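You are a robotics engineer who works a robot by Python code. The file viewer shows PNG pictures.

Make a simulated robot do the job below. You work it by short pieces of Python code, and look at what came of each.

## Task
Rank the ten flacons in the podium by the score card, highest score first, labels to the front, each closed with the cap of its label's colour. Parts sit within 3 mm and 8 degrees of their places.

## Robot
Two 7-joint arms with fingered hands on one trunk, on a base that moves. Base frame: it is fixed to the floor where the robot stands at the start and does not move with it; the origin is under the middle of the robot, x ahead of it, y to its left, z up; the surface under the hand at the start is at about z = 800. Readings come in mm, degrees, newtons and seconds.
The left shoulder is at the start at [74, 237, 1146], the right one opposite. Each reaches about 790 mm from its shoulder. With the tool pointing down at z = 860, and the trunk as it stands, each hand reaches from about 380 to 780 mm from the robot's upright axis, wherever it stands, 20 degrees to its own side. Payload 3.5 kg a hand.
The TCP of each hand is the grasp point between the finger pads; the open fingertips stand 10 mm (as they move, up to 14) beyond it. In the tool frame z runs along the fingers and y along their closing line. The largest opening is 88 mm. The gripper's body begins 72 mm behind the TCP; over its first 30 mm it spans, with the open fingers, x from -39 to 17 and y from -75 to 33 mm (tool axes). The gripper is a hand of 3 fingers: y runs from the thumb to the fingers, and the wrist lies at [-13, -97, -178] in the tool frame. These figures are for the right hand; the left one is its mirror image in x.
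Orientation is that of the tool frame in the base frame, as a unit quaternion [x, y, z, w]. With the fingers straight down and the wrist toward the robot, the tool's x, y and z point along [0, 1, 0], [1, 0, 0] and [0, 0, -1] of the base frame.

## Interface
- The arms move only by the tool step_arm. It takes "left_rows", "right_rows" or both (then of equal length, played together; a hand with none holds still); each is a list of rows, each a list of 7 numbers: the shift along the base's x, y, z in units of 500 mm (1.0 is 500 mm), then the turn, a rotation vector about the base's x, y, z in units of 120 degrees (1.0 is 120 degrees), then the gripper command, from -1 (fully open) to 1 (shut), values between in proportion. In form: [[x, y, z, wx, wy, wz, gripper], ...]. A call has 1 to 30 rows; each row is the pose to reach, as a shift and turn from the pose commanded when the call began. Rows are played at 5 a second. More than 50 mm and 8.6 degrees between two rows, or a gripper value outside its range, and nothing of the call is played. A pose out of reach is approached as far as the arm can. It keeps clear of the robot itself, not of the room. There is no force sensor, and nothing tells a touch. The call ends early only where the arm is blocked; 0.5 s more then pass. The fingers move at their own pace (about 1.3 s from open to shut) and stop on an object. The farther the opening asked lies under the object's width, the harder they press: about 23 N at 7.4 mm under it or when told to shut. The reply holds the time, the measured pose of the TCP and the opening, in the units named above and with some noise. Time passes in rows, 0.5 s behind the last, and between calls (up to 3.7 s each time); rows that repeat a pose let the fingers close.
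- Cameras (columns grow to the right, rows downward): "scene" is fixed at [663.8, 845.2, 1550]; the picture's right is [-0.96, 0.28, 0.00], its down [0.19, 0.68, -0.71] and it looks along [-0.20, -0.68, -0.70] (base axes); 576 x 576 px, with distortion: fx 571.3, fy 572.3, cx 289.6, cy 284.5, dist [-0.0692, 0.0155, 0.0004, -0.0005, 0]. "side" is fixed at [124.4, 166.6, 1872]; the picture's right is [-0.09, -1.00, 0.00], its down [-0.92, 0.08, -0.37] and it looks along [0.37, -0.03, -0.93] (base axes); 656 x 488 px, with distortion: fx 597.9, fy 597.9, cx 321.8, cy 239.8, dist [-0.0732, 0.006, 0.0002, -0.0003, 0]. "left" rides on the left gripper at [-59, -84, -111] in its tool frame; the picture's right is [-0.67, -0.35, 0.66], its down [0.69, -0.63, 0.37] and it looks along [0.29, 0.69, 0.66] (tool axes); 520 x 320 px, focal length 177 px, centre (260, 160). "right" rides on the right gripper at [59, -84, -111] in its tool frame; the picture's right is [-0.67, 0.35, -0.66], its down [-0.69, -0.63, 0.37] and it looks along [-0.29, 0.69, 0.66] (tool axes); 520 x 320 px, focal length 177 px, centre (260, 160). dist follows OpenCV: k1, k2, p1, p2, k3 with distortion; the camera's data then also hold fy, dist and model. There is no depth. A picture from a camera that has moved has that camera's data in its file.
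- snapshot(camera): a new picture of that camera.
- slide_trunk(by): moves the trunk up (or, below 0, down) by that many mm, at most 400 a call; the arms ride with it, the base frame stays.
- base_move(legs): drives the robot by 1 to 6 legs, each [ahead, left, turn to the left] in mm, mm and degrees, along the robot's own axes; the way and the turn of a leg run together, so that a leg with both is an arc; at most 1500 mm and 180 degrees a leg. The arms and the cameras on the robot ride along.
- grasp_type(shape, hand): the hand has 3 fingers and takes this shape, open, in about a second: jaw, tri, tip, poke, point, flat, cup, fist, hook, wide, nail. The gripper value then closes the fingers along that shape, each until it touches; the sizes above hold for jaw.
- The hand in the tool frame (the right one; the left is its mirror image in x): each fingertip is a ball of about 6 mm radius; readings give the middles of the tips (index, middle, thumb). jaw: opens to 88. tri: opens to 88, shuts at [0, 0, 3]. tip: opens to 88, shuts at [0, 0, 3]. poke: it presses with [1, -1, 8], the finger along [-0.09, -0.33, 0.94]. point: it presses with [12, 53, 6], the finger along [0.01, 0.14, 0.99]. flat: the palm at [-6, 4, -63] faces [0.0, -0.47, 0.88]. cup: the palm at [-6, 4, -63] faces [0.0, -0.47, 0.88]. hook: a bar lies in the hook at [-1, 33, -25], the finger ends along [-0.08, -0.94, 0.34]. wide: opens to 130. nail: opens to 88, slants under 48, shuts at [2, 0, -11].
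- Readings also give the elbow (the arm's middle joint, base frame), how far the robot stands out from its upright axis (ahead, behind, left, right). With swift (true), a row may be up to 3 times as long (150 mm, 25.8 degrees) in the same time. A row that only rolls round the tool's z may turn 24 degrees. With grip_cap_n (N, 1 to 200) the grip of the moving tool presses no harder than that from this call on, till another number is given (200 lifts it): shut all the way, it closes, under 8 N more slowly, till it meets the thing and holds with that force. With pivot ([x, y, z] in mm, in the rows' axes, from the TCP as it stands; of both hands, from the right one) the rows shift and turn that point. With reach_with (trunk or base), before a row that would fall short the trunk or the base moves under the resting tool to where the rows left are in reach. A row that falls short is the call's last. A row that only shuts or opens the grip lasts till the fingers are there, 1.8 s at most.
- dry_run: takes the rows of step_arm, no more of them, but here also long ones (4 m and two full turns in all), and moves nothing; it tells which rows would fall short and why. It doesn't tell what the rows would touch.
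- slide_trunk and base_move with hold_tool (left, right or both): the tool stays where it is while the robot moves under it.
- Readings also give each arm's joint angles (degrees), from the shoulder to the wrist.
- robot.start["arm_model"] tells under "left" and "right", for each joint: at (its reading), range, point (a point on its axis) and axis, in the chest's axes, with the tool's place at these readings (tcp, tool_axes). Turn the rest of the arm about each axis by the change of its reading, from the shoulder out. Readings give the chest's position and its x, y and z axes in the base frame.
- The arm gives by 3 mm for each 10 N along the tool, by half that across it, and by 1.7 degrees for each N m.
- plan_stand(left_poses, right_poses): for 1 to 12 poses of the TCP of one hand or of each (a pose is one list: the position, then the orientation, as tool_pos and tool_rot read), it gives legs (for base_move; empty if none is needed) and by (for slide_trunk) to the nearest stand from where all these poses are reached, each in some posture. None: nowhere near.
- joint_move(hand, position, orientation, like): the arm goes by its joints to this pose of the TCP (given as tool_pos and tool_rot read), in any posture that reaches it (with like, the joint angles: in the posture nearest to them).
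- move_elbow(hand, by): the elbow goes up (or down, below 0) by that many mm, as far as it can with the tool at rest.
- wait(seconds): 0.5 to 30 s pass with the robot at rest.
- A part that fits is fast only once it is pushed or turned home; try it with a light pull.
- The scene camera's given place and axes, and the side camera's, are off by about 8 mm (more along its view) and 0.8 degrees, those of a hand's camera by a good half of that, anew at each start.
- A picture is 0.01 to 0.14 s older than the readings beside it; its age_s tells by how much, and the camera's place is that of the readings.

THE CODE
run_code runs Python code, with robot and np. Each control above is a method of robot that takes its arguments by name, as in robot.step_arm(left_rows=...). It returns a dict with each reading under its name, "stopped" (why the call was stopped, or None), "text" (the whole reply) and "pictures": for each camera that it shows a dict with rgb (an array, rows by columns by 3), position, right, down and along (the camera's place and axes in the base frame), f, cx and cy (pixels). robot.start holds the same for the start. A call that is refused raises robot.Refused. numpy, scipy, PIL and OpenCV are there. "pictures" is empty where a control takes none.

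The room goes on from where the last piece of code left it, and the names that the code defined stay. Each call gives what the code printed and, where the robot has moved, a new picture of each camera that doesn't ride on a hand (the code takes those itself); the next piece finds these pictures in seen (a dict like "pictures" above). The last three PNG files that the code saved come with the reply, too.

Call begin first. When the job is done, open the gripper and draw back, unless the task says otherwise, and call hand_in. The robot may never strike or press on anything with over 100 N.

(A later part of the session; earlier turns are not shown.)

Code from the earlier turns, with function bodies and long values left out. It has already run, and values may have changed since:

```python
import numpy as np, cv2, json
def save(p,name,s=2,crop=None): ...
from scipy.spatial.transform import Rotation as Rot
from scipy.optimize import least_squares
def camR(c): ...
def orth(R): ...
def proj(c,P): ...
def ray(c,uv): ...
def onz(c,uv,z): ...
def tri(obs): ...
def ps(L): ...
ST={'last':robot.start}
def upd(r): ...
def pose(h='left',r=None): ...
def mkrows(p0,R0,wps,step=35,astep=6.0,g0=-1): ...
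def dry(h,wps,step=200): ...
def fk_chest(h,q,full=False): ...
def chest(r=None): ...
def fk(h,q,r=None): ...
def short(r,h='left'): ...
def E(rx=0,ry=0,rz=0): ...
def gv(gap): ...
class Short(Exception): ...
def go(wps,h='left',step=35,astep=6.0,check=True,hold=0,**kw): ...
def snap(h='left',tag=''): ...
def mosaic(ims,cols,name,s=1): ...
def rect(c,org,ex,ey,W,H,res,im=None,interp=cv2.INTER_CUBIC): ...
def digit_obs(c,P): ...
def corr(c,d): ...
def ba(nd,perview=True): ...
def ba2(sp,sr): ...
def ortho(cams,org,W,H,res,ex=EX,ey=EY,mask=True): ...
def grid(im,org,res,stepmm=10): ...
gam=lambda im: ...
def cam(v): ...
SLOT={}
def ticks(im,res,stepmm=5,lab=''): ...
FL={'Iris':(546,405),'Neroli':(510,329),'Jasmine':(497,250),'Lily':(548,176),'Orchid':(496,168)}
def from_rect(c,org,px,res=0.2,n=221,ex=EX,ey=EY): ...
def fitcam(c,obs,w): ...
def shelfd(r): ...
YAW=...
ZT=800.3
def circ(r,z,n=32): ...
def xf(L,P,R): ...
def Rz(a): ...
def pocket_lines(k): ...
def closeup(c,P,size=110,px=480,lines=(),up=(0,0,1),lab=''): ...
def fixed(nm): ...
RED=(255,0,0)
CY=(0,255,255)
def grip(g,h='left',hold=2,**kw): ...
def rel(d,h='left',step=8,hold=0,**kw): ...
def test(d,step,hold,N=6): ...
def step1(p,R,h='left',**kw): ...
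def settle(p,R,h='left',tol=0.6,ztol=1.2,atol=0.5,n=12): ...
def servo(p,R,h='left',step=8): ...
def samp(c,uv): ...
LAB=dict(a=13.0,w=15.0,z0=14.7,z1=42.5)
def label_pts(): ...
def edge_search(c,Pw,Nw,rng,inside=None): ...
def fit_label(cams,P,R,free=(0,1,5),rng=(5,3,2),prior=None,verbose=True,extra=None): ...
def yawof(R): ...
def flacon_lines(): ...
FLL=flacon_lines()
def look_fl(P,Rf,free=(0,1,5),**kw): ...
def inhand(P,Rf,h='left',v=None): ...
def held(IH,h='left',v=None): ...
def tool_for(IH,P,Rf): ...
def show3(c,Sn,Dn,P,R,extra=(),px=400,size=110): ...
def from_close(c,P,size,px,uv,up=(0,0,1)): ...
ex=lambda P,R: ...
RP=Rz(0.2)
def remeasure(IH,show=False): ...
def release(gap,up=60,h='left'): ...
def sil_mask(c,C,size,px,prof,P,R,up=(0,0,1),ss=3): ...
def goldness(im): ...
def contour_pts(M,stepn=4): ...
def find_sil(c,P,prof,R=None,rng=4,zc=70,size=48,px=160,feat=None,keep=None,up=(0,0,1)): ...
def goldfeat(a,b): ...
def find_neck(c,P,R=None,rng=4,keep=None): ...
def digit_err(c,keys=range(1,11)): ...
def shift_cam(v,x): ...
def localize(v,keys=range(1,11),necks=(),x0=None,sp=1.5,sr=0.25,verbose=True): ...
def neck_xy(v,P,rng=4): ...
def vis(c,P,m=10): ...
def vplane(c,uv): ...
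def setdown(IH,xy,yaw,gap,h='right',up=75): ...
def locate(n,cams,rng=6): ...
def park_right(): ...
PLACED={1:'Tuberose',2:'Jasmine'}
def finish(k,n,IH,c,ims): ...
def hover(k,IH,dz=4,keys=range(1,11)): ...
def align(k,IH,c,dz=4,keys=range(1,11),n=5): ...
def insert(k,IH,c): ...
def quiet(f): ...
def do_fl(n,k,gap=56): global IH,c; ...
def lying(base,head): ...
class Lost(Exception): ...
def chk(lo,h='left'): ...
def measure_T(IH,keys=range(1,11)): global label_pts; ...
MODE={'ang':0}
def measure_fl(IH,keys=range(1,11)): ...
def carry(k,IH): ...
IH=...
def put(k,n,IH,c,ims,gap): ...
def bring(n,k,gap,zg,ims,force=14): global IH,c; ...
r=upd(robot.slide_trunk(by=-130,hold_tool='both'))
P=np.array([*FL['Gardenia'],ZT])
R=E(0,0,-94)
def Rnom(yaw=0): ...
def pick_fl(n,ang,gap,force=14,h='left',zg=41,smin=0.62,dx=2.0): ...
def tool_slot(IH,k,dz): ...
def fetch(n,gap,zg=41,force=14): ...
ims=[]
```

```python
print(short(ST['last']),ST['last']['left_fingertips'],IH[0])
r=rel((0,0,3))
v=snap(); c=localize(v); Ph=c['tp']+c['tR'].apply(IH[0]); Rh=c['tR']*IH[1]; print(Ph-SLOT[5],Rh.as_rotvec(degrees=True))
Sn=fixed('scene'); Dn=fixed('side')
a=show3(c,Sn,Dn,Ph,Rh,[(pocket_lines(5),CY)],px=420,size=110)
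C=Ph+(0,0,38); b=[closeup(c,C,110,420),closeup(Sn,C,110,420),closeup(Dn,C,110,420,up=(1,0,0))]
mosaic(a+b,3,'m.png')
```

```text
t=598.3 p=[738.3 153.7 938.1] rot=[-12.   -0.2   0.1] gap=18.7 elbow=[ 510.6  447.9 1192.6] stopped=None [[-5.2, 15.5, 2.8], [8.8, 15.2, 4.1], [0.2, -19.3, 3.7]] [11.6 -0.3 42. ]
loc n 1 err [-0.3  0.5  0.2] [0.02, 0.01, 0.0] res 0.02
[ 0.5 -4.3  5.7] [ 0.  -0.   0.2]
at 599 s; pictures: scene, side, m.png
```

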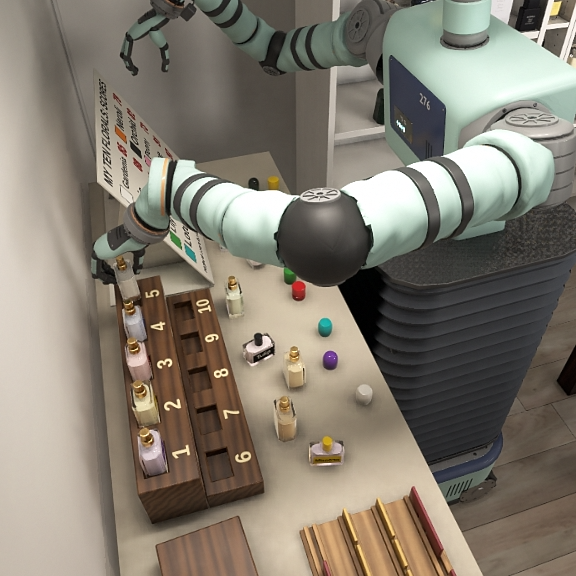

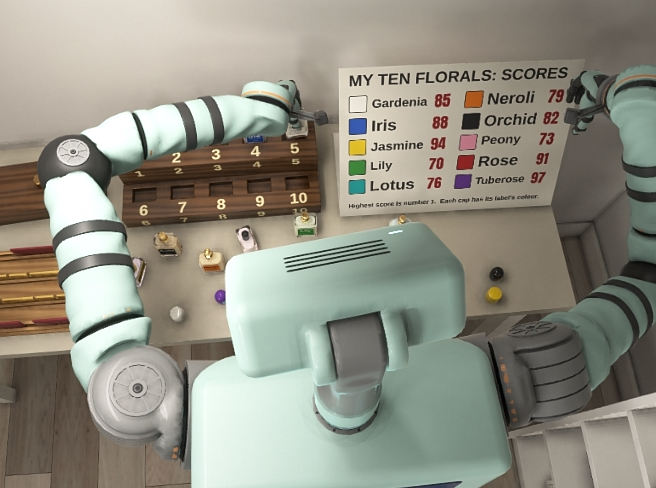

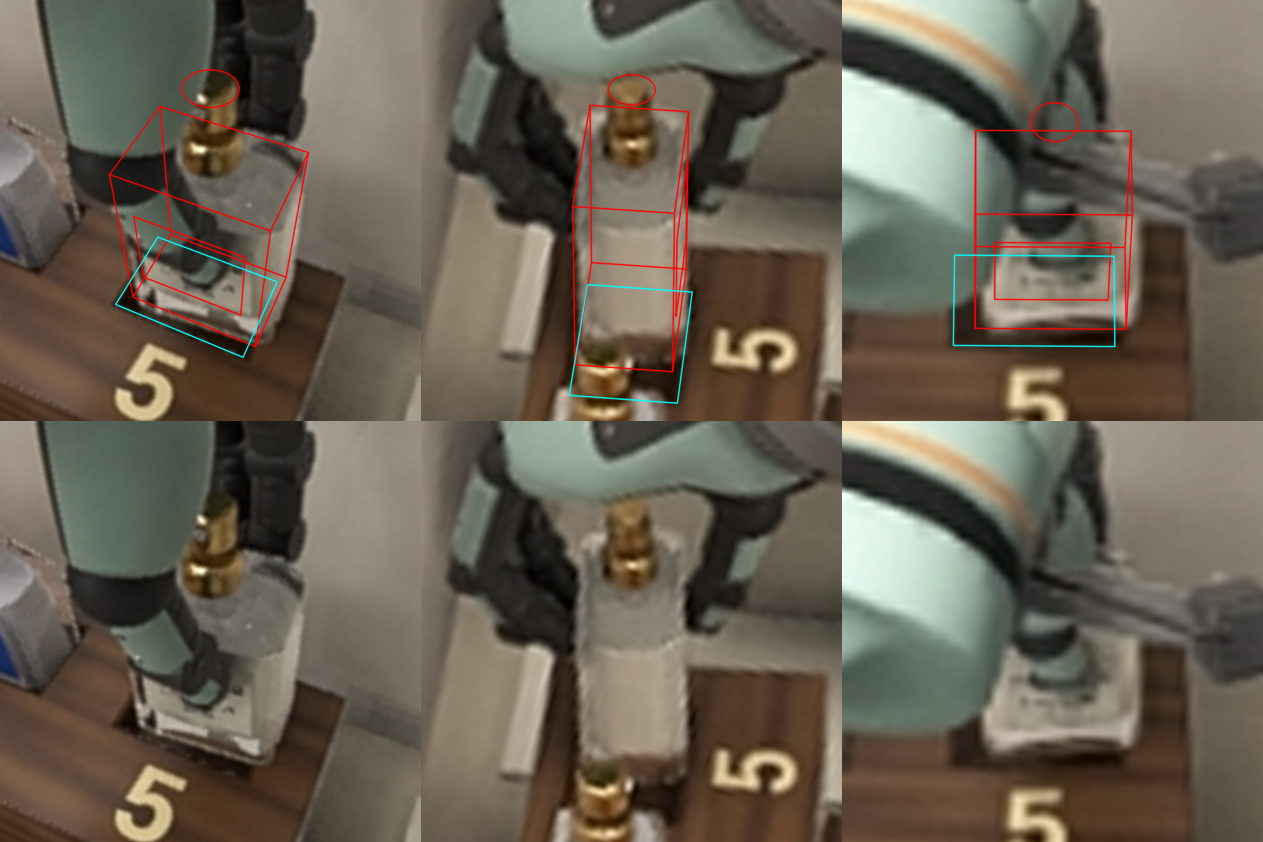

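```python
Pn=Ph+(0,-2.7,0); Rn=Rot.from_rotvec([-2.2,0,2.5],degrees=True)*Rh
IH=(c['tR'].inv().apply(Pn-c['tp']),c['tR'].inv()*Rn)
p,R=tool_slot(IH,5,4); step1(p+(0,0,1),R); settle(p,R,tol=0.6)
def eye(k,IH):
    v=snap(); c=localize(v); Ph=c['tp']+c['tR'].apply(IH[0]); Rh=c['tR']*IH[1]; print(Ph-SLOT[k],Rh.as_rotvec(degrees=True),ST['last']['left_finger_gap'],ST['last']['left_fingertips'])
    Sn=fixed('scene'); Dn=fixed('side')
    a=show3(c,Sn,Dn,Ph,Rh,[(pocket_lines(k),CY)],px=420,size=110)
    C=Ph+(0,0,38); b=[closeup(c,C,110,420),closeup(Sn,C,110,420),closeup(Dn,C,110,420,up=(1,0,0))]
    mosaic(a+b,3,'m.png'); return c
c=eye(5,IH)
```

```text
loc n 1 err [0.8 0.5 0.6] [0.03, -0.01, -0.03] res 0.04
[-0.2  1.1  4.4] [-0.5  0.1  0.3] 18.7 [[-4.0, 14.9, 3.5], [8.9, 14.5, 4.3], [-0.6, -19.2, 3.3]]
at 607 s; pictures: scene, side, m.png
```

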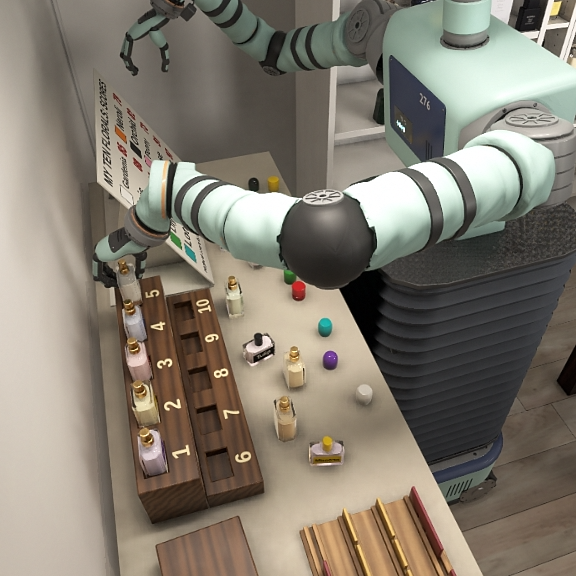

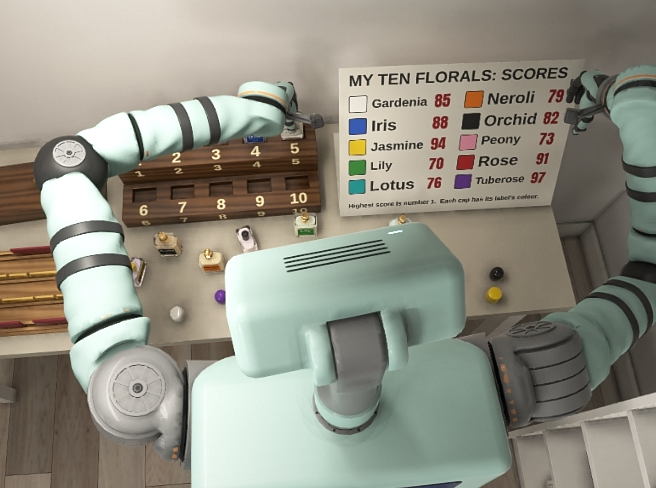

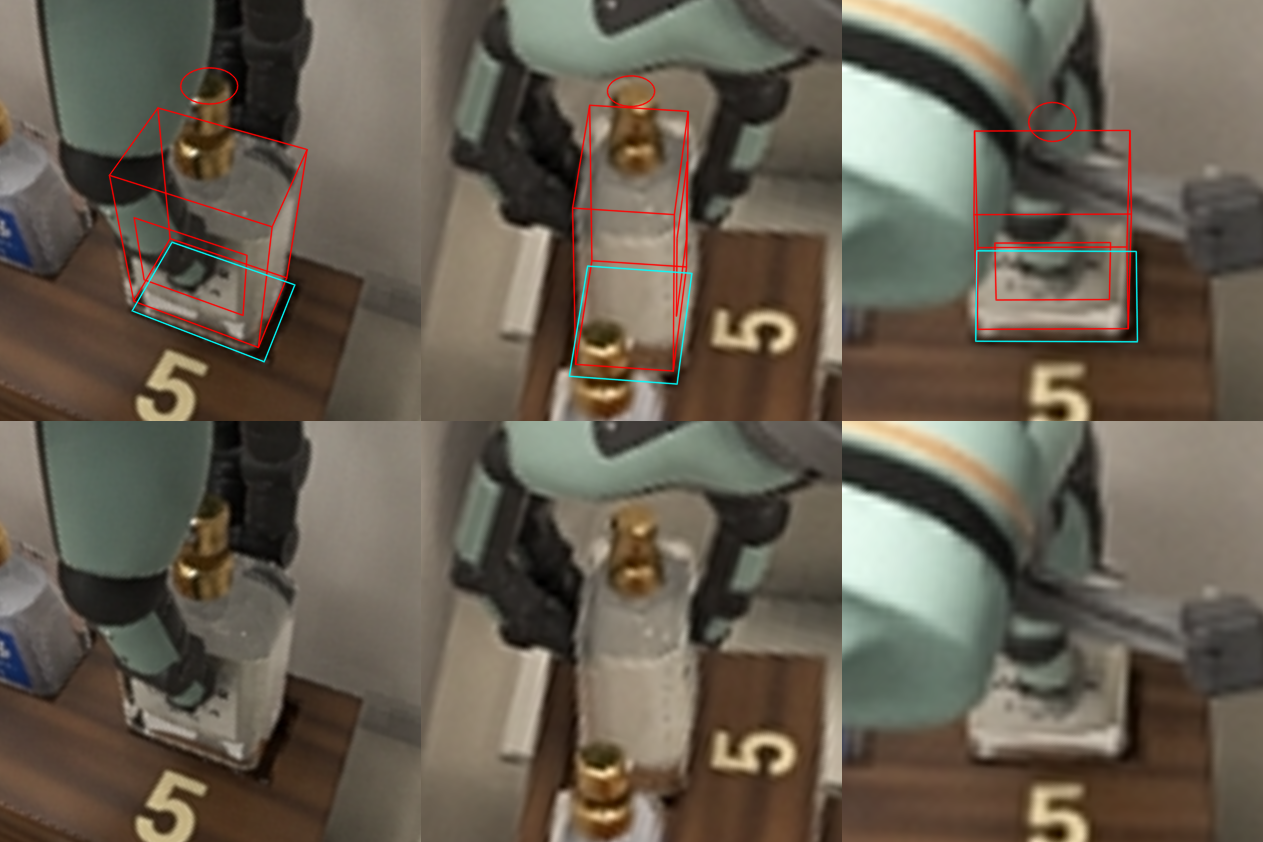

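```python
Ph=c['tp']+c['tR'].apply(IH[0]); Rh=c['tR']*IH[1]
Pn=Ph+(-1.9,0.9,0); Rn=Rot.from_rotvec([0.5,0.7,-1],degrees=True)*Rh
IH=(c['tR'].inv().apply(Pn-c['tp']),c['tR'].inv()*Rn)
p,R=tool_slot(IH,5,3); settle(p-c['err'][:3],R,tol=0.5)
c=eye(5,IH)
```

```text
loc n 1 err [0.8 0.7 0.8] [0.04, -0.0, -0.04] res 0.05
[ 0.5 -0.   3.6] [-0.9  0.1  0.4] 18.7 [[-4.0, 14.9, 3.5], [8.9, 14.5, 4.3], [-0.6, -19.2, 3.3]]
at 613 s; pictures: scene, side, m.png
```

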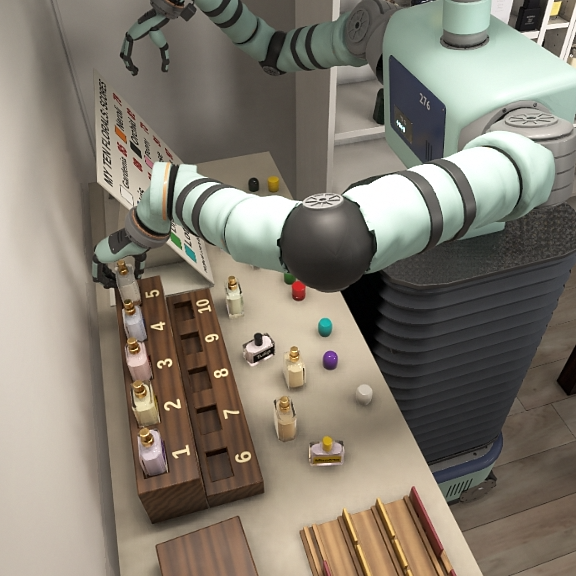

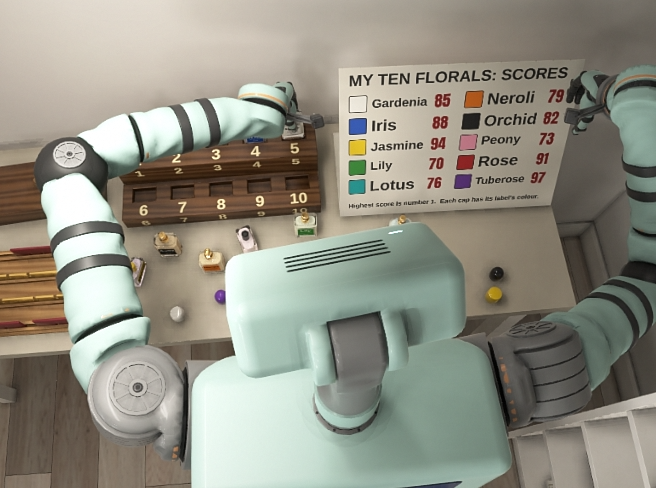

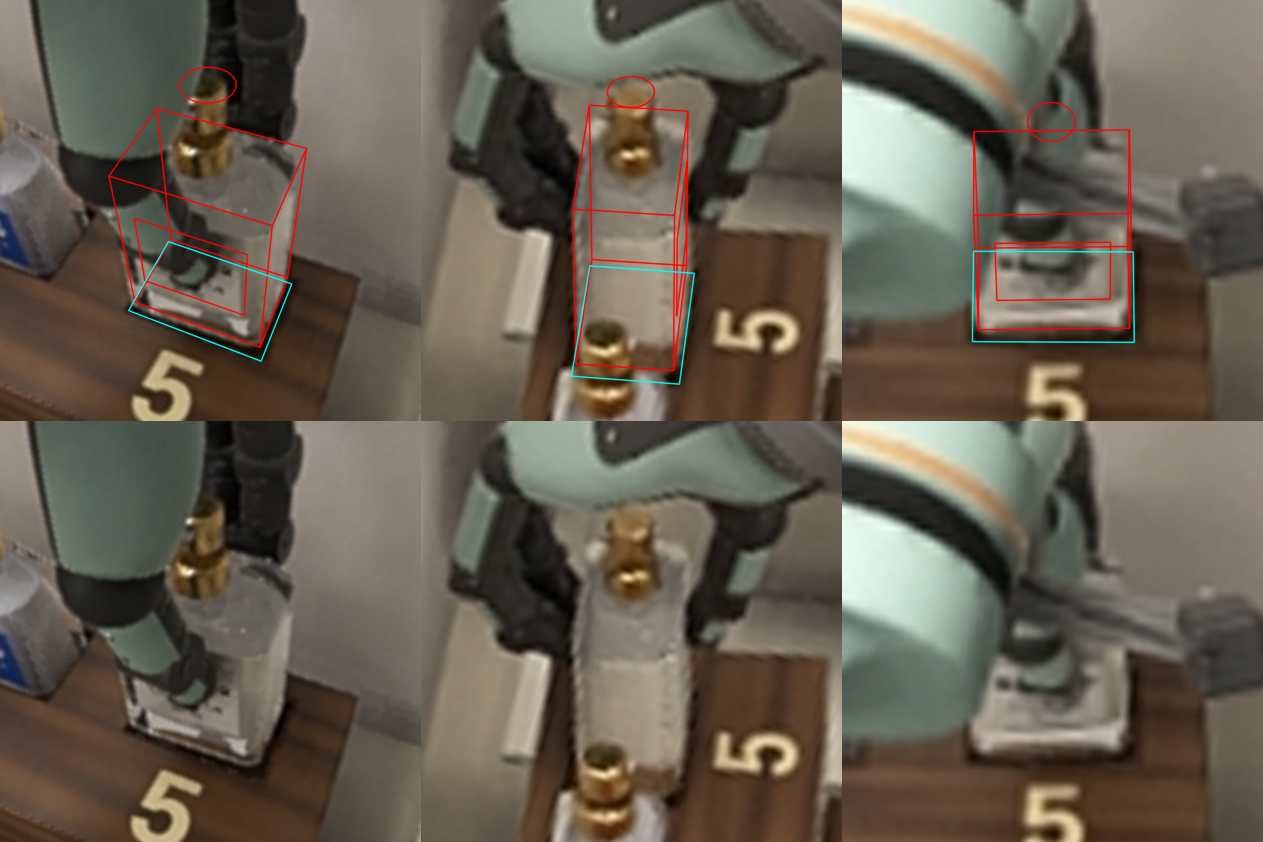

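```python
IH=(IH[0]+c['tR'].inv().apply((-0.3,0.3,-1.0)),IH[1])
ok=insert(5,IH,c); print(ok)
c=eye(5,IH)
```

```text
ins -2 [0.7 0.8 0.3] 18.7
 ins -8 [-1.7 -1.5  0.7] 18.7
 ins -14.2 [0.3 1.8 1.2] 18.7
 ins again [-0.8  1.6  0.4]
True
loc n 1 err [0.1 0.4 0.4] [0.02, 0.0, -0.01] res 0.02
[ -1.7   1.1 -14.3] [-0.8  0.4  0.4] 18.7 [[-4.0, 14.9, 3.5], [8.9, 14.5, 4.3], [0.9, -18.9, 2.2]]
at 615 s; pictures: scene, side, m.png
```

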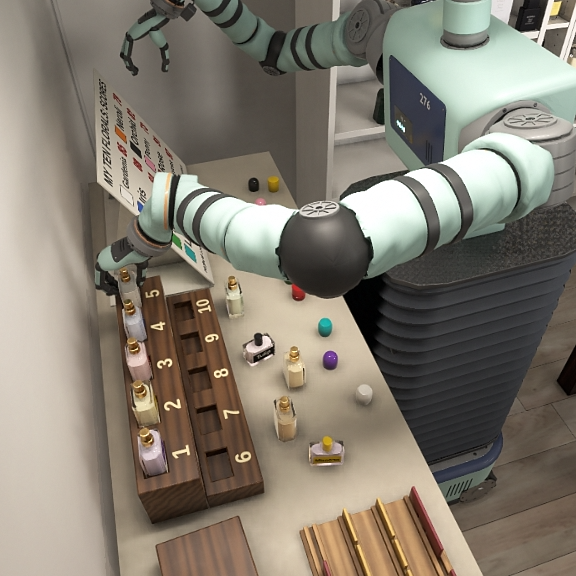

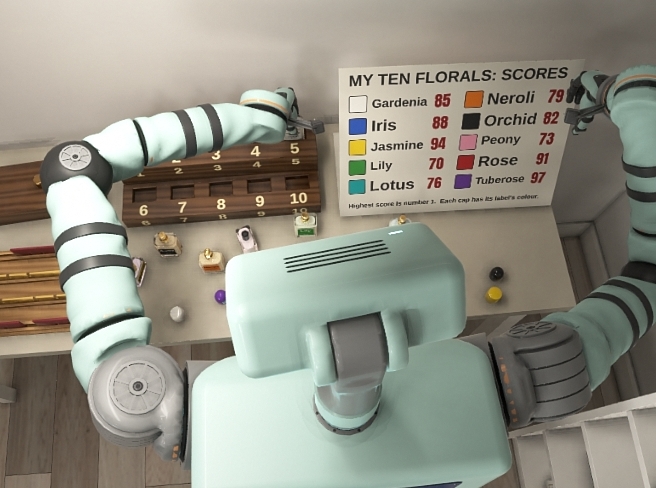

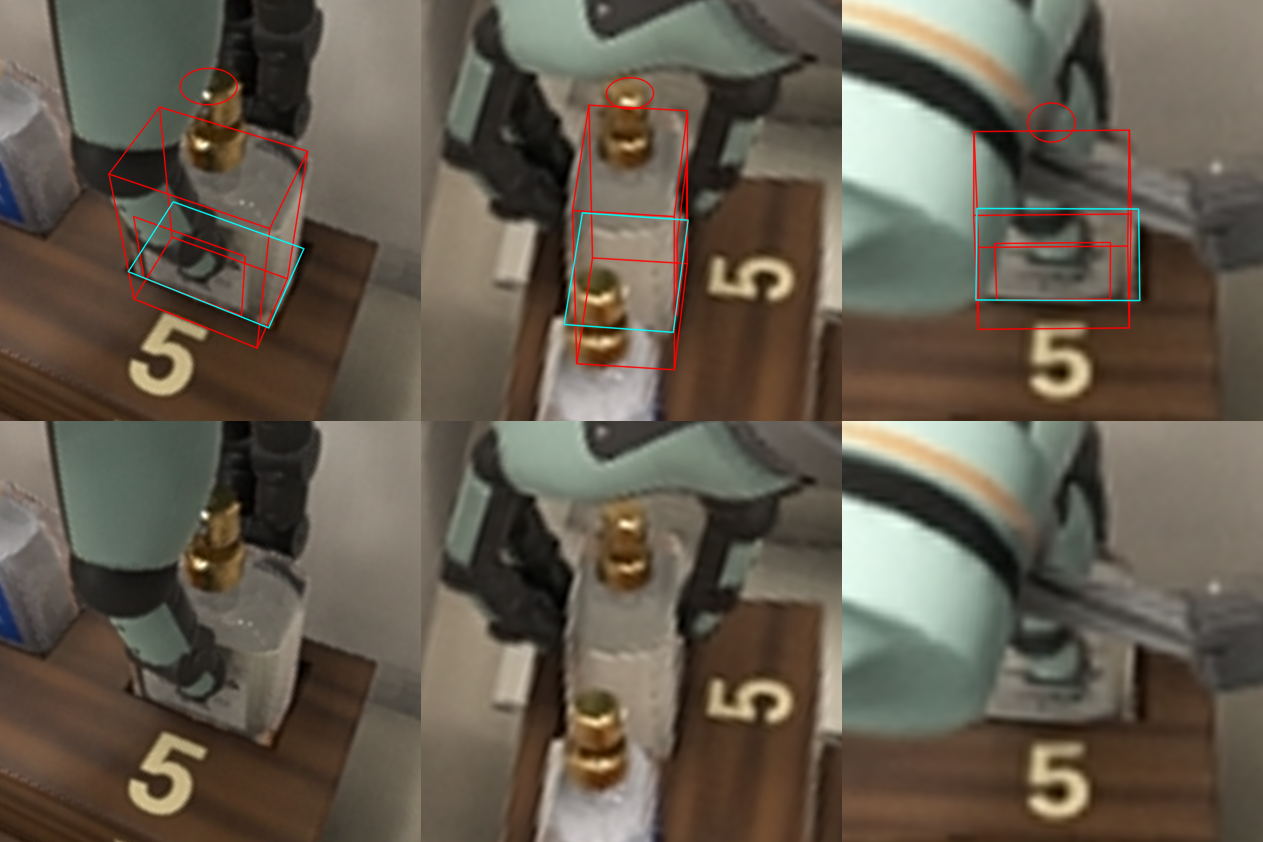

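```python
r=release(44,62); PLACED[5]='Gardenia'
go([((640,200,1005),E(-5,0,0),None,20)])
MODE.update(ang=-90,rx=0)
go([((580,380,1000),E(0,0,-60),gv(56))])
ims=[]
try: ok=bring('Orchid',6,56,40,ims)
finally: mosaic(ims,4,'m.png')
```

```text
t=627.0 p=[553.1 412.  925.3] rot=[  0.5   0.1 -92.7] gap=55.1 elbow=[ 339.1  644.2 1211.6] stopped=None
neck at 92 [-0.5  1.   0. ] 1.13
neck at 69 [-1.   1.5  0. ] 1.11
t=641.2 p=[549.9 411.5 842.2] rot=[  0.4   0.  -93. ] gap=55.1 elbow=[ 356.3  639.4 1170.1] stopped=None
35.7 [[-5.4, 22.5, 2.5], [9.4, 24.2, 2.7], [0.6, -26.3, 3.2]]
lifted 35.1 [[-5.6, 21.9, 2.5], [10.2, 23.8, 3.5], [-0.1, -25.9, 2.5]]
t=648.1 p=[629.9 451.6 927.6] rot=[  0.1   0.1 -89.7] gap=34.3 elbow=[ 373.9  626.2 1194. ] stopped=None [[-4.9, 22.9, 3.7], [10.2, 23.8, 3.5], [-0.3, -24.5, 3.0]]
hover t=656.4 p=[656.  456.9 882.4] rot=[  0.8  -0.1 -92.3] gap=33.8 elbow=[ 401.5  611.1 1146.2] stopped=None [575.0, 258.0, 543.0, 559.0]
off [ 5.  -2.8  4.4] [-6.4 -8.1 -0.2]
off [0.8 1.7 4.1] [-4.8 -5.5  0.3]
off [1.4 1.  5.6] [-5.1 -6.4 -0.5]
off [-0.4  1.1  4.7] [-6. -6. -0.]
off [-2.5 -0.2  3.9] [-6.2 -4.7  0.3]
False
at 684 s; pictures: scene, side, m.png
```

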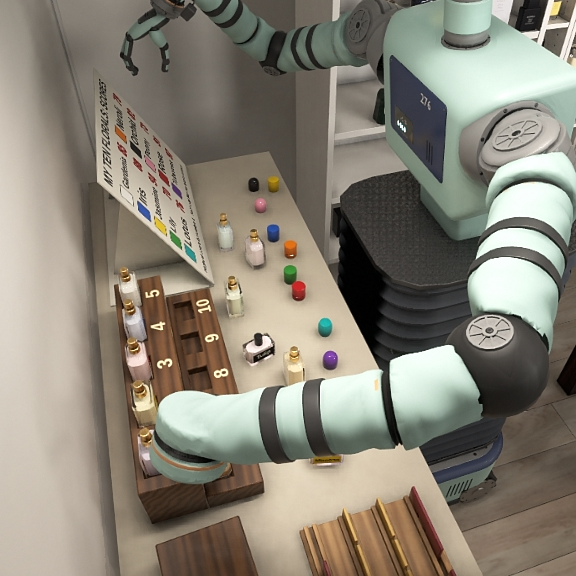

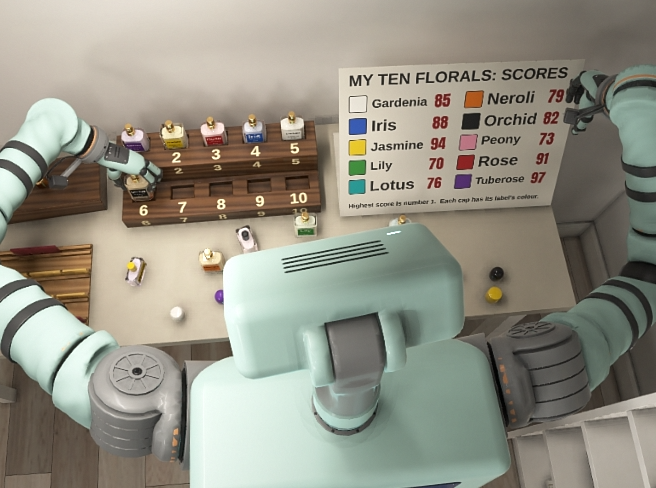

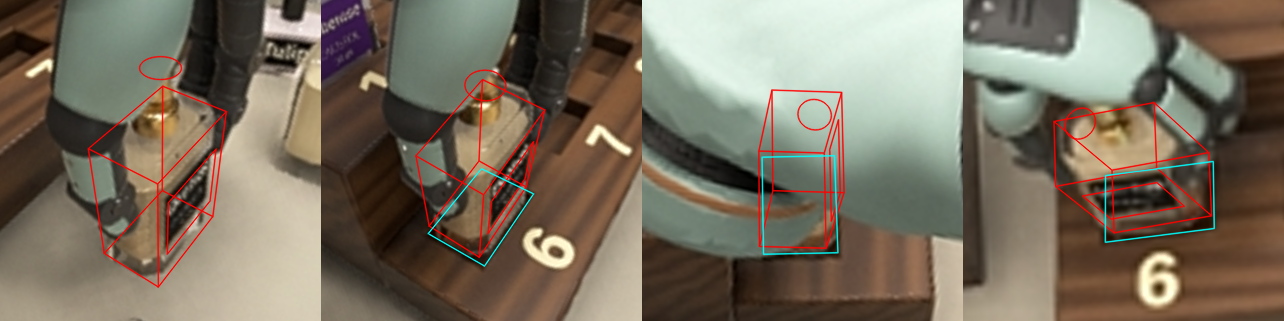

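```python
print(short(ST['last']))
IH=(np.array([2.0,-1.0,41.5]),E(0,0,-90).inv()*Rz(0))
c=eye(6,IH)
```

```text
t=684.4 p=[654.8 457.1 879.7] rot=[  0.1   3.9 -92.6] gap=33.9 elbow=[ 407.   606.2 1150.7] stopped=None
loc n 5 err [0.9 0.7 0.3] [-0.07, 0.01, -0.02] res 0.66
[-2.   4.9  1.6] [ 2.5  2.4 -2.8] 33.9 [[-4.6, 22.4, 2.3], [8.7, 23.0, 3.0], [0.5, -25.5, 3.2]]
at 685 s; pictures: scene, side, m.png
```

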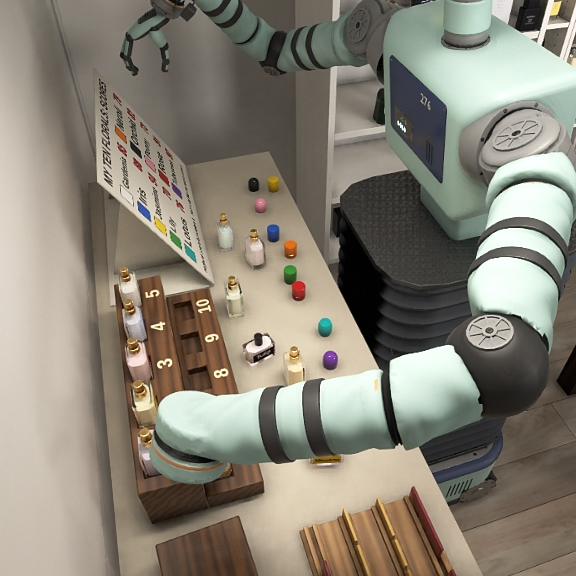

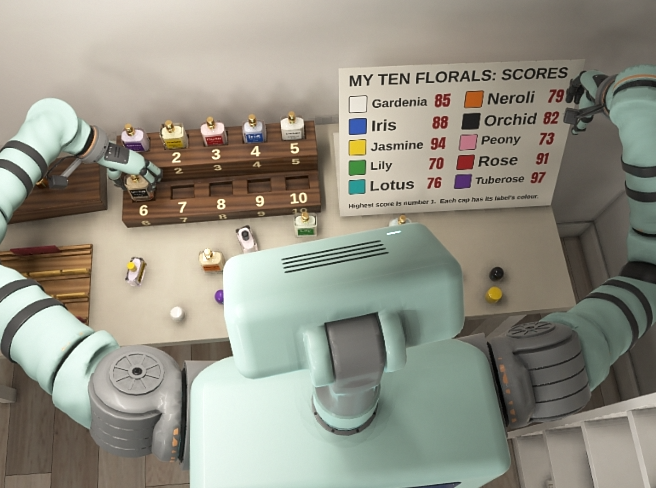

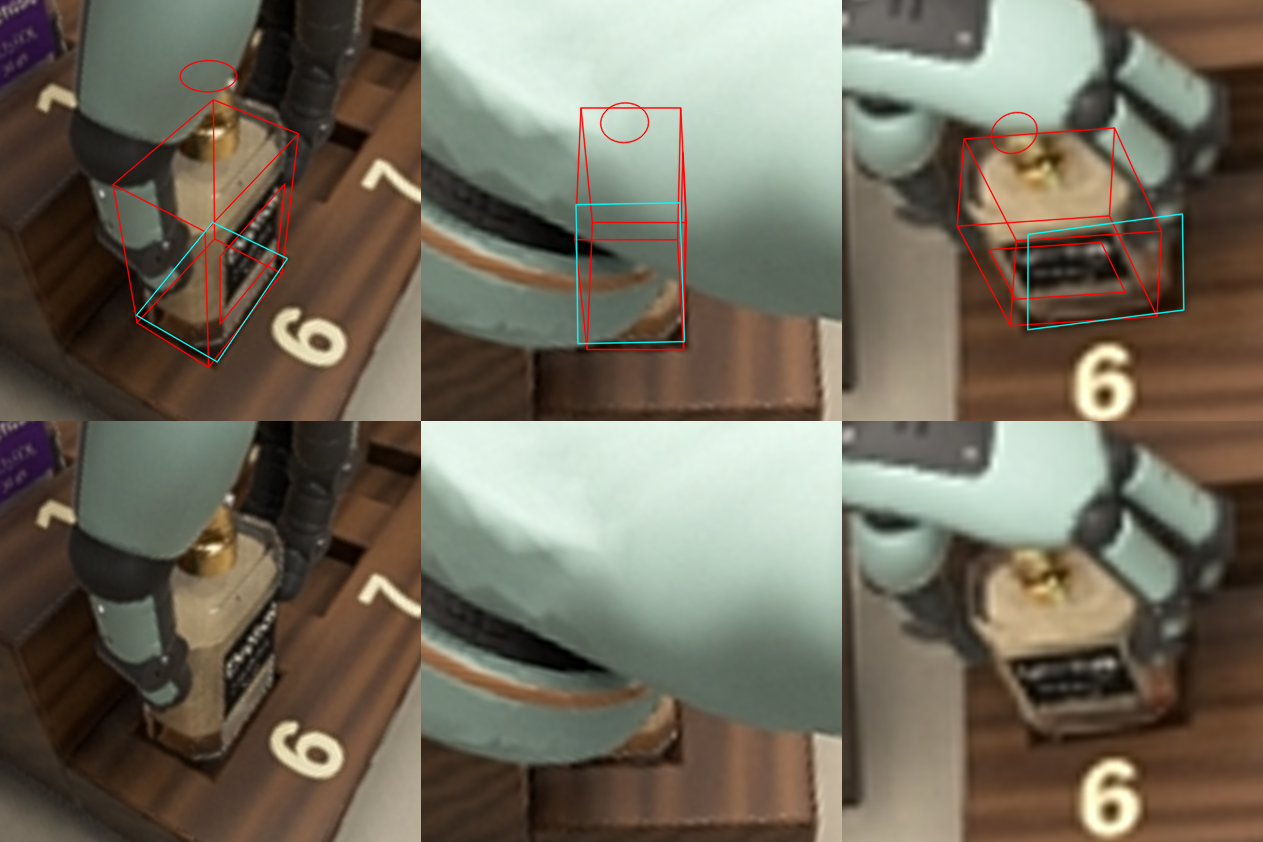

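```python
Ph=c['tp']+c['tR'].apply(IH[0]); Rh=c['tR']*IH[1]; C=Ph+(0,0,38); Dn=fixed('side')
A=LAB['a']; TL,TR,BR,BL=(-A,15,43),(-A,-15,43),(-A,-15,15.2),(-A,15,15.2)
ob=[(c,TL,(224,231)),(c,BL,(224,300)),(c,TR,(277,177)),(c,BR,(273,251)),(c,(0,0,58),(208,137)),
    (Dn,TL,(167,240)),(Dn,TR,(276,225)),(Dn,BR,(295,269)),(Dn,BL,(188,287)),(Dn,(0,0,60),(203,163))]
def manual(ob,C,Ph,Rh,size=110,px=420):
    o=[(cc,np.array(m,float),from_close(cc,C,size,px,uv,up=(1,0,0) if cc['rgb'].shape[0]==488 else (0,0,1))) for cc,m,uv in ob]
    def PR(x): return Ph+x[:3],Rot.from_rotvec(x[3:],degrees=True)*Rh
    def res(x):
        P,R=PR(x); return np.ravel([(proj(cc,P+R.apply(m))[0]-uv)*np.linalg.norm(C-cc['position'])/cc['f'] for cc,m,uv in o])
    s=least_squares(res,np.zeros(6)); print('res mm',s.fun.round(1).tolist()); return PR(s.x)
P,Rf=manual(ob,C,Ph,Rh); print(P-SLOT[6],Rf.as_rotvec(degrees=True), 'in hand',c['tR'].inv().apply(P-c['tp']),(E(0,0,-90)*c['tR'].inv()*Rf).as_rotvec(degrees=True))
P2,R2,k=fit_label([c,Dn],P,Rf,free=(0,1,2,3,4,5),prior=[1,1,1,0.5,0.5,2],rng=(2,1.5)); print(P2-SLOT[6],R2.as_rotvec(degrees=True))
mosaic(show3(c,fixed('scene'),Dn,P,Rf,[(pocket_lines(6),CY)],px=420),3,'m.png')
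```

```text
res mm [1.8, 0.5, 1.7, 2.0, -1.9, -1.1, -3.4, 0.1, 0.1, -0.5, -0.7, 0.0, 0.5, 0.5, 0.3, 1.8, -0.8, 0.4, 1.2, -1.4]
[0.3 4.9 1.8] [5.5 1.  2. ] in hand [ 4.3 -1.1 41.2] [ 2.9 -1.2  4.9]
fit n 66 med px 0.14 x [-0.08, -0.35, 2.63, -2.07, 0.98, -1.55]
[-0.4  2.7  4.3] [3.4 2.  0.6]
at 685 s; pictures: m.png
```

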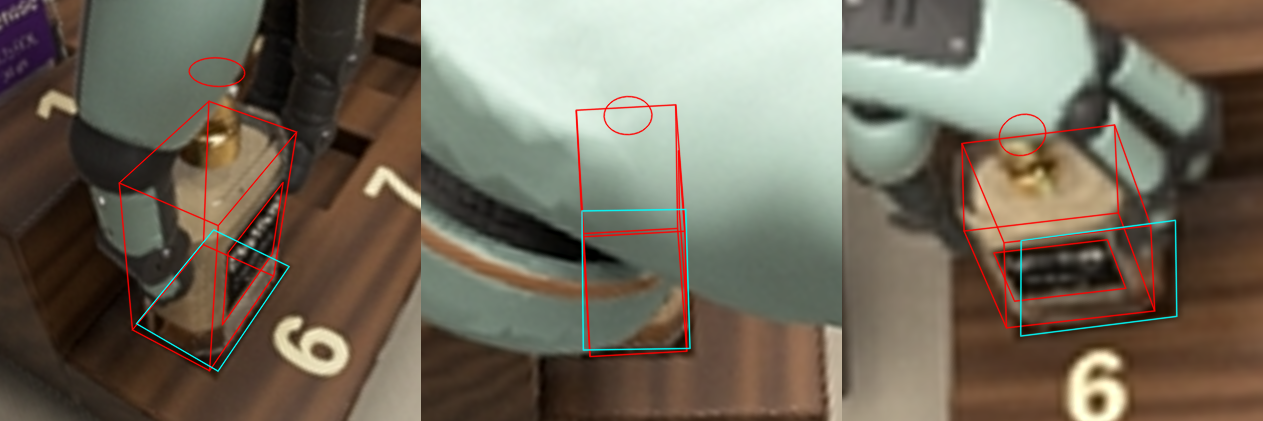

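```python
def measure_W(IH,keys=range(1,11)):
    v=snap(); c=localize(v,keys,verbose=False); Dn=fixed('side')
    Ph=c['tp']+c['tR'].apply(IH[0]); Rh=c['tR']*IH[1]
    ft=np.array(ST['last']['left_fingertips']); ymid=(ft[:2,1].mean()+ft[2,1])/2
    def ex(P,R):
        w=(Rnom()*c['tR'].inv()*R).as_rotvec(degrees=True); q=c['tR'].inv().apply(P+R.apply((0,0,IH[0][2]-3))-c['tp'])
        return [w[0]/0.8,w[1]/0.8,(q[1]-ymid)/0.5,(c['tR'].inv().apply(P-c['tp'])[2]-MODE['zg'])/0.7]
    P,Rf,k=fit_label([c,Dn],Ph,Rh,free=(0,1,2,3,4,5),prior=[2,2,1.5,1.5,1.5,3],rng=(3,2,1.5),extra=ex,verbose=False)
    IH2=(c['tR'].inv().apply(P-c['tp']),c['tR'].inv()*Rf)
    print('  n',k,'in hand',IH2[0],(Rnom()*IH2[1]).as_rotvec(degrees=True),'gap',ST['last']['left_finger_gap'])
    return IH2,P,Rf,c
MODE['zg']=40
IH=(c['tR'].inv().apply(P2-c['tp']),c['tR'].inv()*R2)
p,R=tool_slot(IH,6,5); go([(p,R)],check=False); settle(p,R)
IH,P,Rf,c=measure_fl(IH); IH,c,ok=align(6,IH,c,n=4); print(ok)
c2=eye(6,IH)
```

```text
n 75 in hand [ 3.6  0.3 39. ] [-0.4 -0.1  4.3] gap 33.9
off [ 0.6 -0.4  4.9] [-1.2  0.1  0.9]
True
loc n 5 err [ 0.6 -1.1  1.1] [-0.06, 0.04, 0.04] res 0.66
[ 0.5 -0.4  4.9] [-1.2  0.1  1.1] 33.9 [[-4.6, 22.4, 2.3], [8.9, 23.0, 3.0], [0.5, -25.5, 3.2]]
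at 688 s; pictures: scene, side, m.png
```

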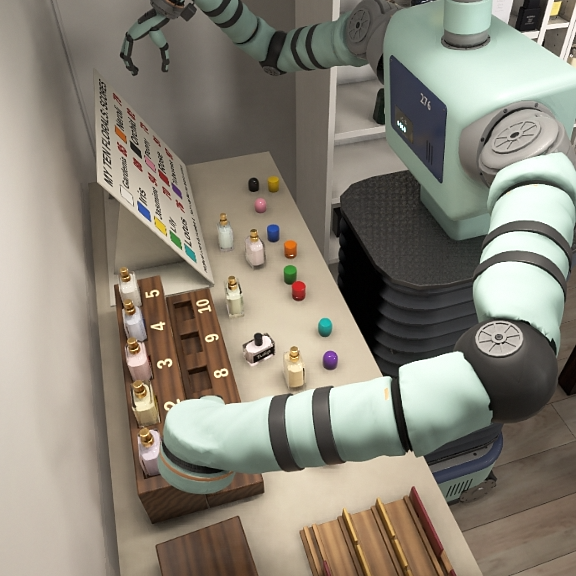

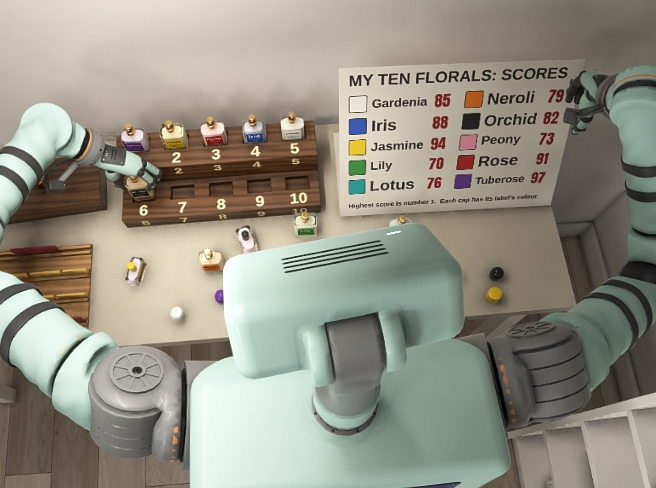

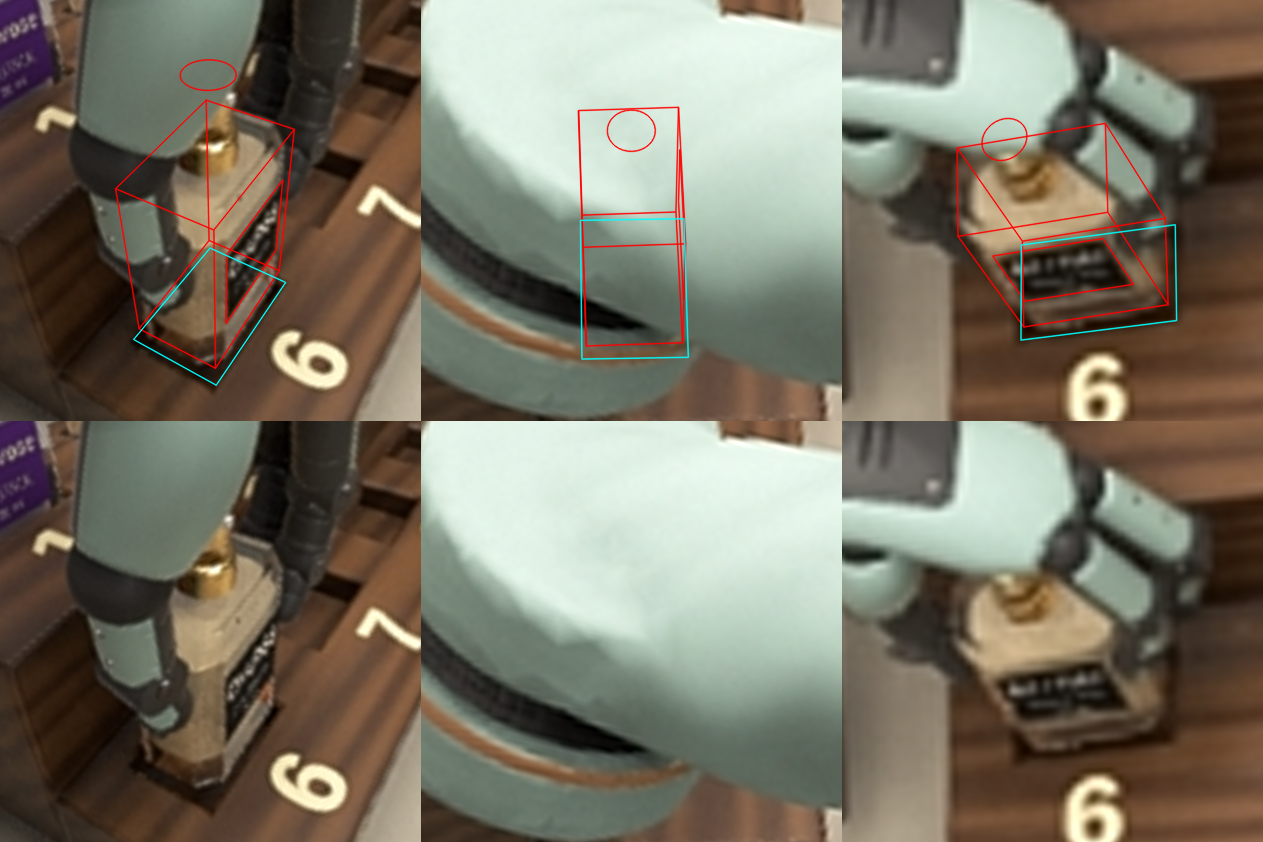

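```python
def put(k,n,IH,c,ims,gap):
    ok=insert(k,IH,c)
    IH2,P,Rf,c=measure_fl(IH); print('end',P-SLOT[k],Rf.as_rotvec(degrees=True),ok)
    s=show3(c,fixed('scene'),fixed('side'),P,Rf,[(pocket_lines(k),CY)],px=320,size=120); ims+=[s[0],s[2]]
    if ok and np.abs((P-SLOT[k])[:2]).max()<3.2 and (P-SLOT[k])[2]<-11 and np.degrees(Rf.magnitude())<5:
        r=release(gap,66); PLACED[k]=n; print('released',short(r)); return True
    return False
def bring(n,k,gap,zg,ims,force=14):
    global IH,c
    MODE['zg']=zg
    IH,im=fetch(n,gap,zg=zg,force=force); ims+=im[-1:]
    if IH is None: return False
    IH,P,Rf,c=carry(k,IH); IH,c,ok=align(k,IH,c,n=4); print(ok)
    P=c['tp']+c['tR'].apply(IH[0]); Rf=c['tR']*IH[1]
    s=show3(c,fixed('scene'),fixed('side'),P,Rf,[(pocket_lines(k),CY)],px=320,size=120); ims+=[s[0],s[2]]
    return ok
FL['Neroli']=(513.8,329.4); YAW['Neroli']=-2
ims=[]
try:
    if put(6,'Orchid',IH,c,ims,54): ok=bring('Neroli',7,56,41,ims)
finally: mosaic(ims,5,'m.png')
```

```text
ins -2 [-1.1 -0.3  0.2] 34.3
 ins -8 [ 1.1  0.7 -1.3] 34.3
 ins -14.2 [-1.7  0.8  2.6] 34.3
 ins again [-1.1 -0.7  1.6]
  n 74 in hand [ 4.4  2.7 38.3] [-2.8 -0.3  1.5] gap 34.5
end [  0.1  -2.9 -12.2] [-2.5 -0.3 -2.6] True
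released t=694.9 p=[654.2 454.5 922.9] rot=[ -0.1   0.3 -94. ] gap=53.9 elbow=[ 400.1  614.4 1162.8] stopped=None
t=698.8 p=[514.  329.8 924. ] rot=[  0.2   0.  -92.1] gap=56.3 elbow=[ 354.5  642.  1185.5] stopped=None
neck at 92 [-1.6 -0.8  0. ] 1.01
neck at 69 [ 0.2 -0.7  0. ] 1.15
t=704.6 p=[511.6 328.9 840.7] rot=[  0.   -0.2 -91.7] gap=56.3 elbow=[ 364.4  637.9 1140.4] stopped=None
35.8 [[-5.3, 22.9, 3.6], [9.4, 22.7, 2.6], [-0.2, -25.4, 2.9]]
lifted 35.4 [[-4.4, 21.9, 3.1], [9.4, 22.7, 2.6], [-0.2, -25.4, 2.9]]
t=712.2 p=[630.6 384.1 926.7] rot=[ -0.3   0.1 -89.7] gap=34.9 elbow=[ 395.5  617.1 1170. ] stopped=None [[-4.4, 21.9, 3.1], [9.4, 22.7, 2.6], [1.2, -25.4, 2.3]]
  n 82 in hand [ 0.3 -2.1 39.1] [0.3 0.3 0.3] gap 34.9
  n 77 in hand [ 0.7 -1.5 38.1] [-0.3 -0.7  0.8] gap 34.9
hover t=716.1 p=[658.3 379.5 879.9] rot=[ -0.1  -0.3 -89.7] gap=34.9 elbow=[ 418.1  596.6 1138. ] stopped=None [576.0, 258.0, 530.0, 561.0]
off [ 1.2 -1.7  5.6] [-0.6 -0.8  0.9]
  n 78 in hand [ 1.6 -1.6 38.6] [ 0.1 -0.4  0.6] gap 34.9
off [-0.   0.5  3.4] [ 0.3 -0.1 -0.6]
True
at 722 s; pictures: scene, side, m.png
```

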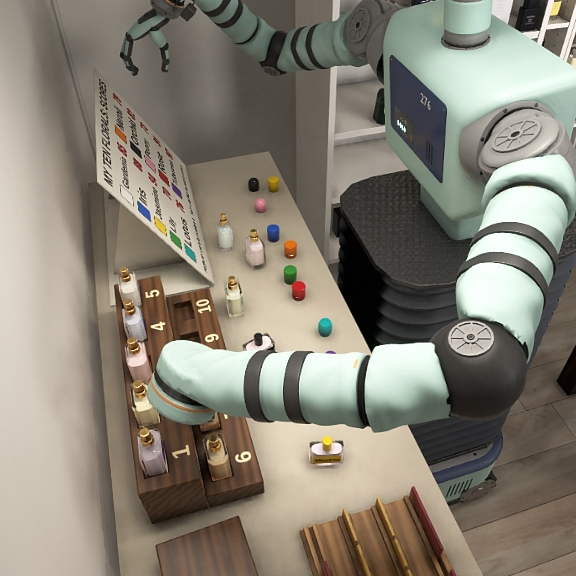

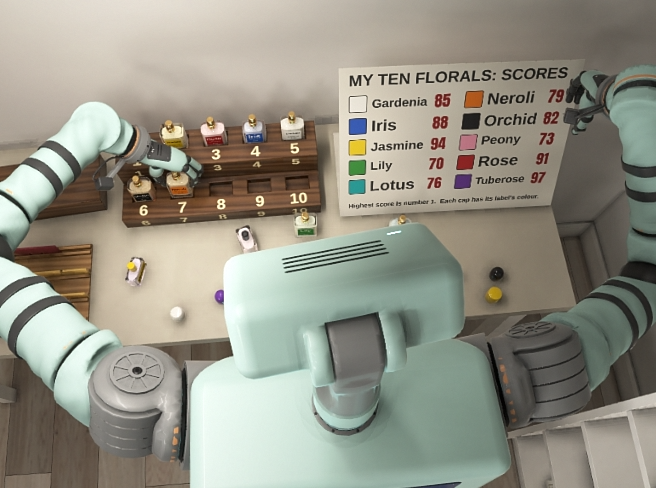

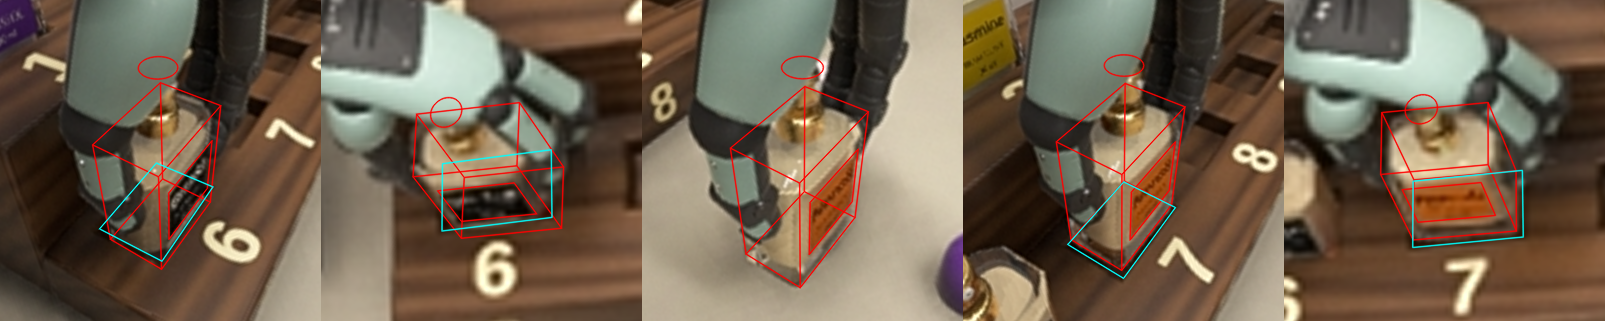

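```python
DEPTH=12.8
ims=[]
try:
    if put(7,'Neroli',IH,c,ims,54): ok=bring('Lotus',8,56,41,ims)
finally: mosaic(ims,5,'m.png')
```

```text
ins -2 [ 0.7 -0.2 -1.5] 34.9
 ins -8 [-1.6  0.2  0.9] 34.9
 ins -13.0 [0.7 1.1 1.7] 34.8
 ins again [ 0.6 -0.3  1.4]
  n 86 in hand [ 0.3 -2.9 38.7] [ 0.3 -1.1  0.2] gap 34.8
end [ -0.1   0.3 -11.8] [ 0.1 -0.5 -0. ] True
released t=729.4 p=[654.8 380.1 928.7] rot=[ -0.1   0.5 -90.3] gap=51.8 elbow=[ 409.4  602.9 1165.2] stopped=None
t=735.2 p=[549.5 -25.9 925. ] rot=[ -0.2   0.  -92.7] gap=53.7 elbow=[ 521.6  348.1 1163.5] stopped=None
neck at 92 [-2.   0.7  0. ] 0.79
neck at 69 [-2.1  1.9  0. ] 0.71
t=747.5 p=[546.3 -24.2 840.5] rot=[ -0.1   0.1 -92.4] gap=53.7 elbow=[ 514.8  344.3 1110.7] stopped=None
36.2 [[-4.9, 23.9, 3.7], [9.3, 23.8, 2.5], [0.6, -24.9, 2.2]]
lifted 36.2 [[-4.9, 23.9, 3.7], [9.3, 23.8, 2.5], [0.6, -24.9, 2.2]]
t=758.5 p=[631.7 306.1 925.6] rot=[ -0.1  -0.3 -89.4] gap=36.0 elbow=[ 429.3  588.5 1167.8] stopped=None [[-4.9, 23.9, 3.7], [9.3, 23.8, 2.5], [0.6, -24.9, 2.2]]
  n 83 in hand [ 0.2  0.5 39.4] [-0.3  2.3 -0.1] gap 36.0
  n 84 in hand [ 0.8  0.5 38.8] [-0.2  1.3 -0.2] gap 36.0
hover t=763.7 p=[657.4 308.9 879.7] rot=[  1.6  -0.7 -89.8] gap=36.0 elbow=[ 443.1  573.3 1139.4] stopped=None [573.0, 258.0, 507.0, 561.0]
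off [ 2.  -0.7  4.6] [ 0.3 -0.2 -0.4]
  n 85 in hand [ 1.5 -0.5 38.1] [-0.4  0.8  0. ] gap 35.8
off [-0.1  0.6  4. ] [-0.2 -0.2 -0.2]
True
at 771 s; pictures: scene, side, m.png
```

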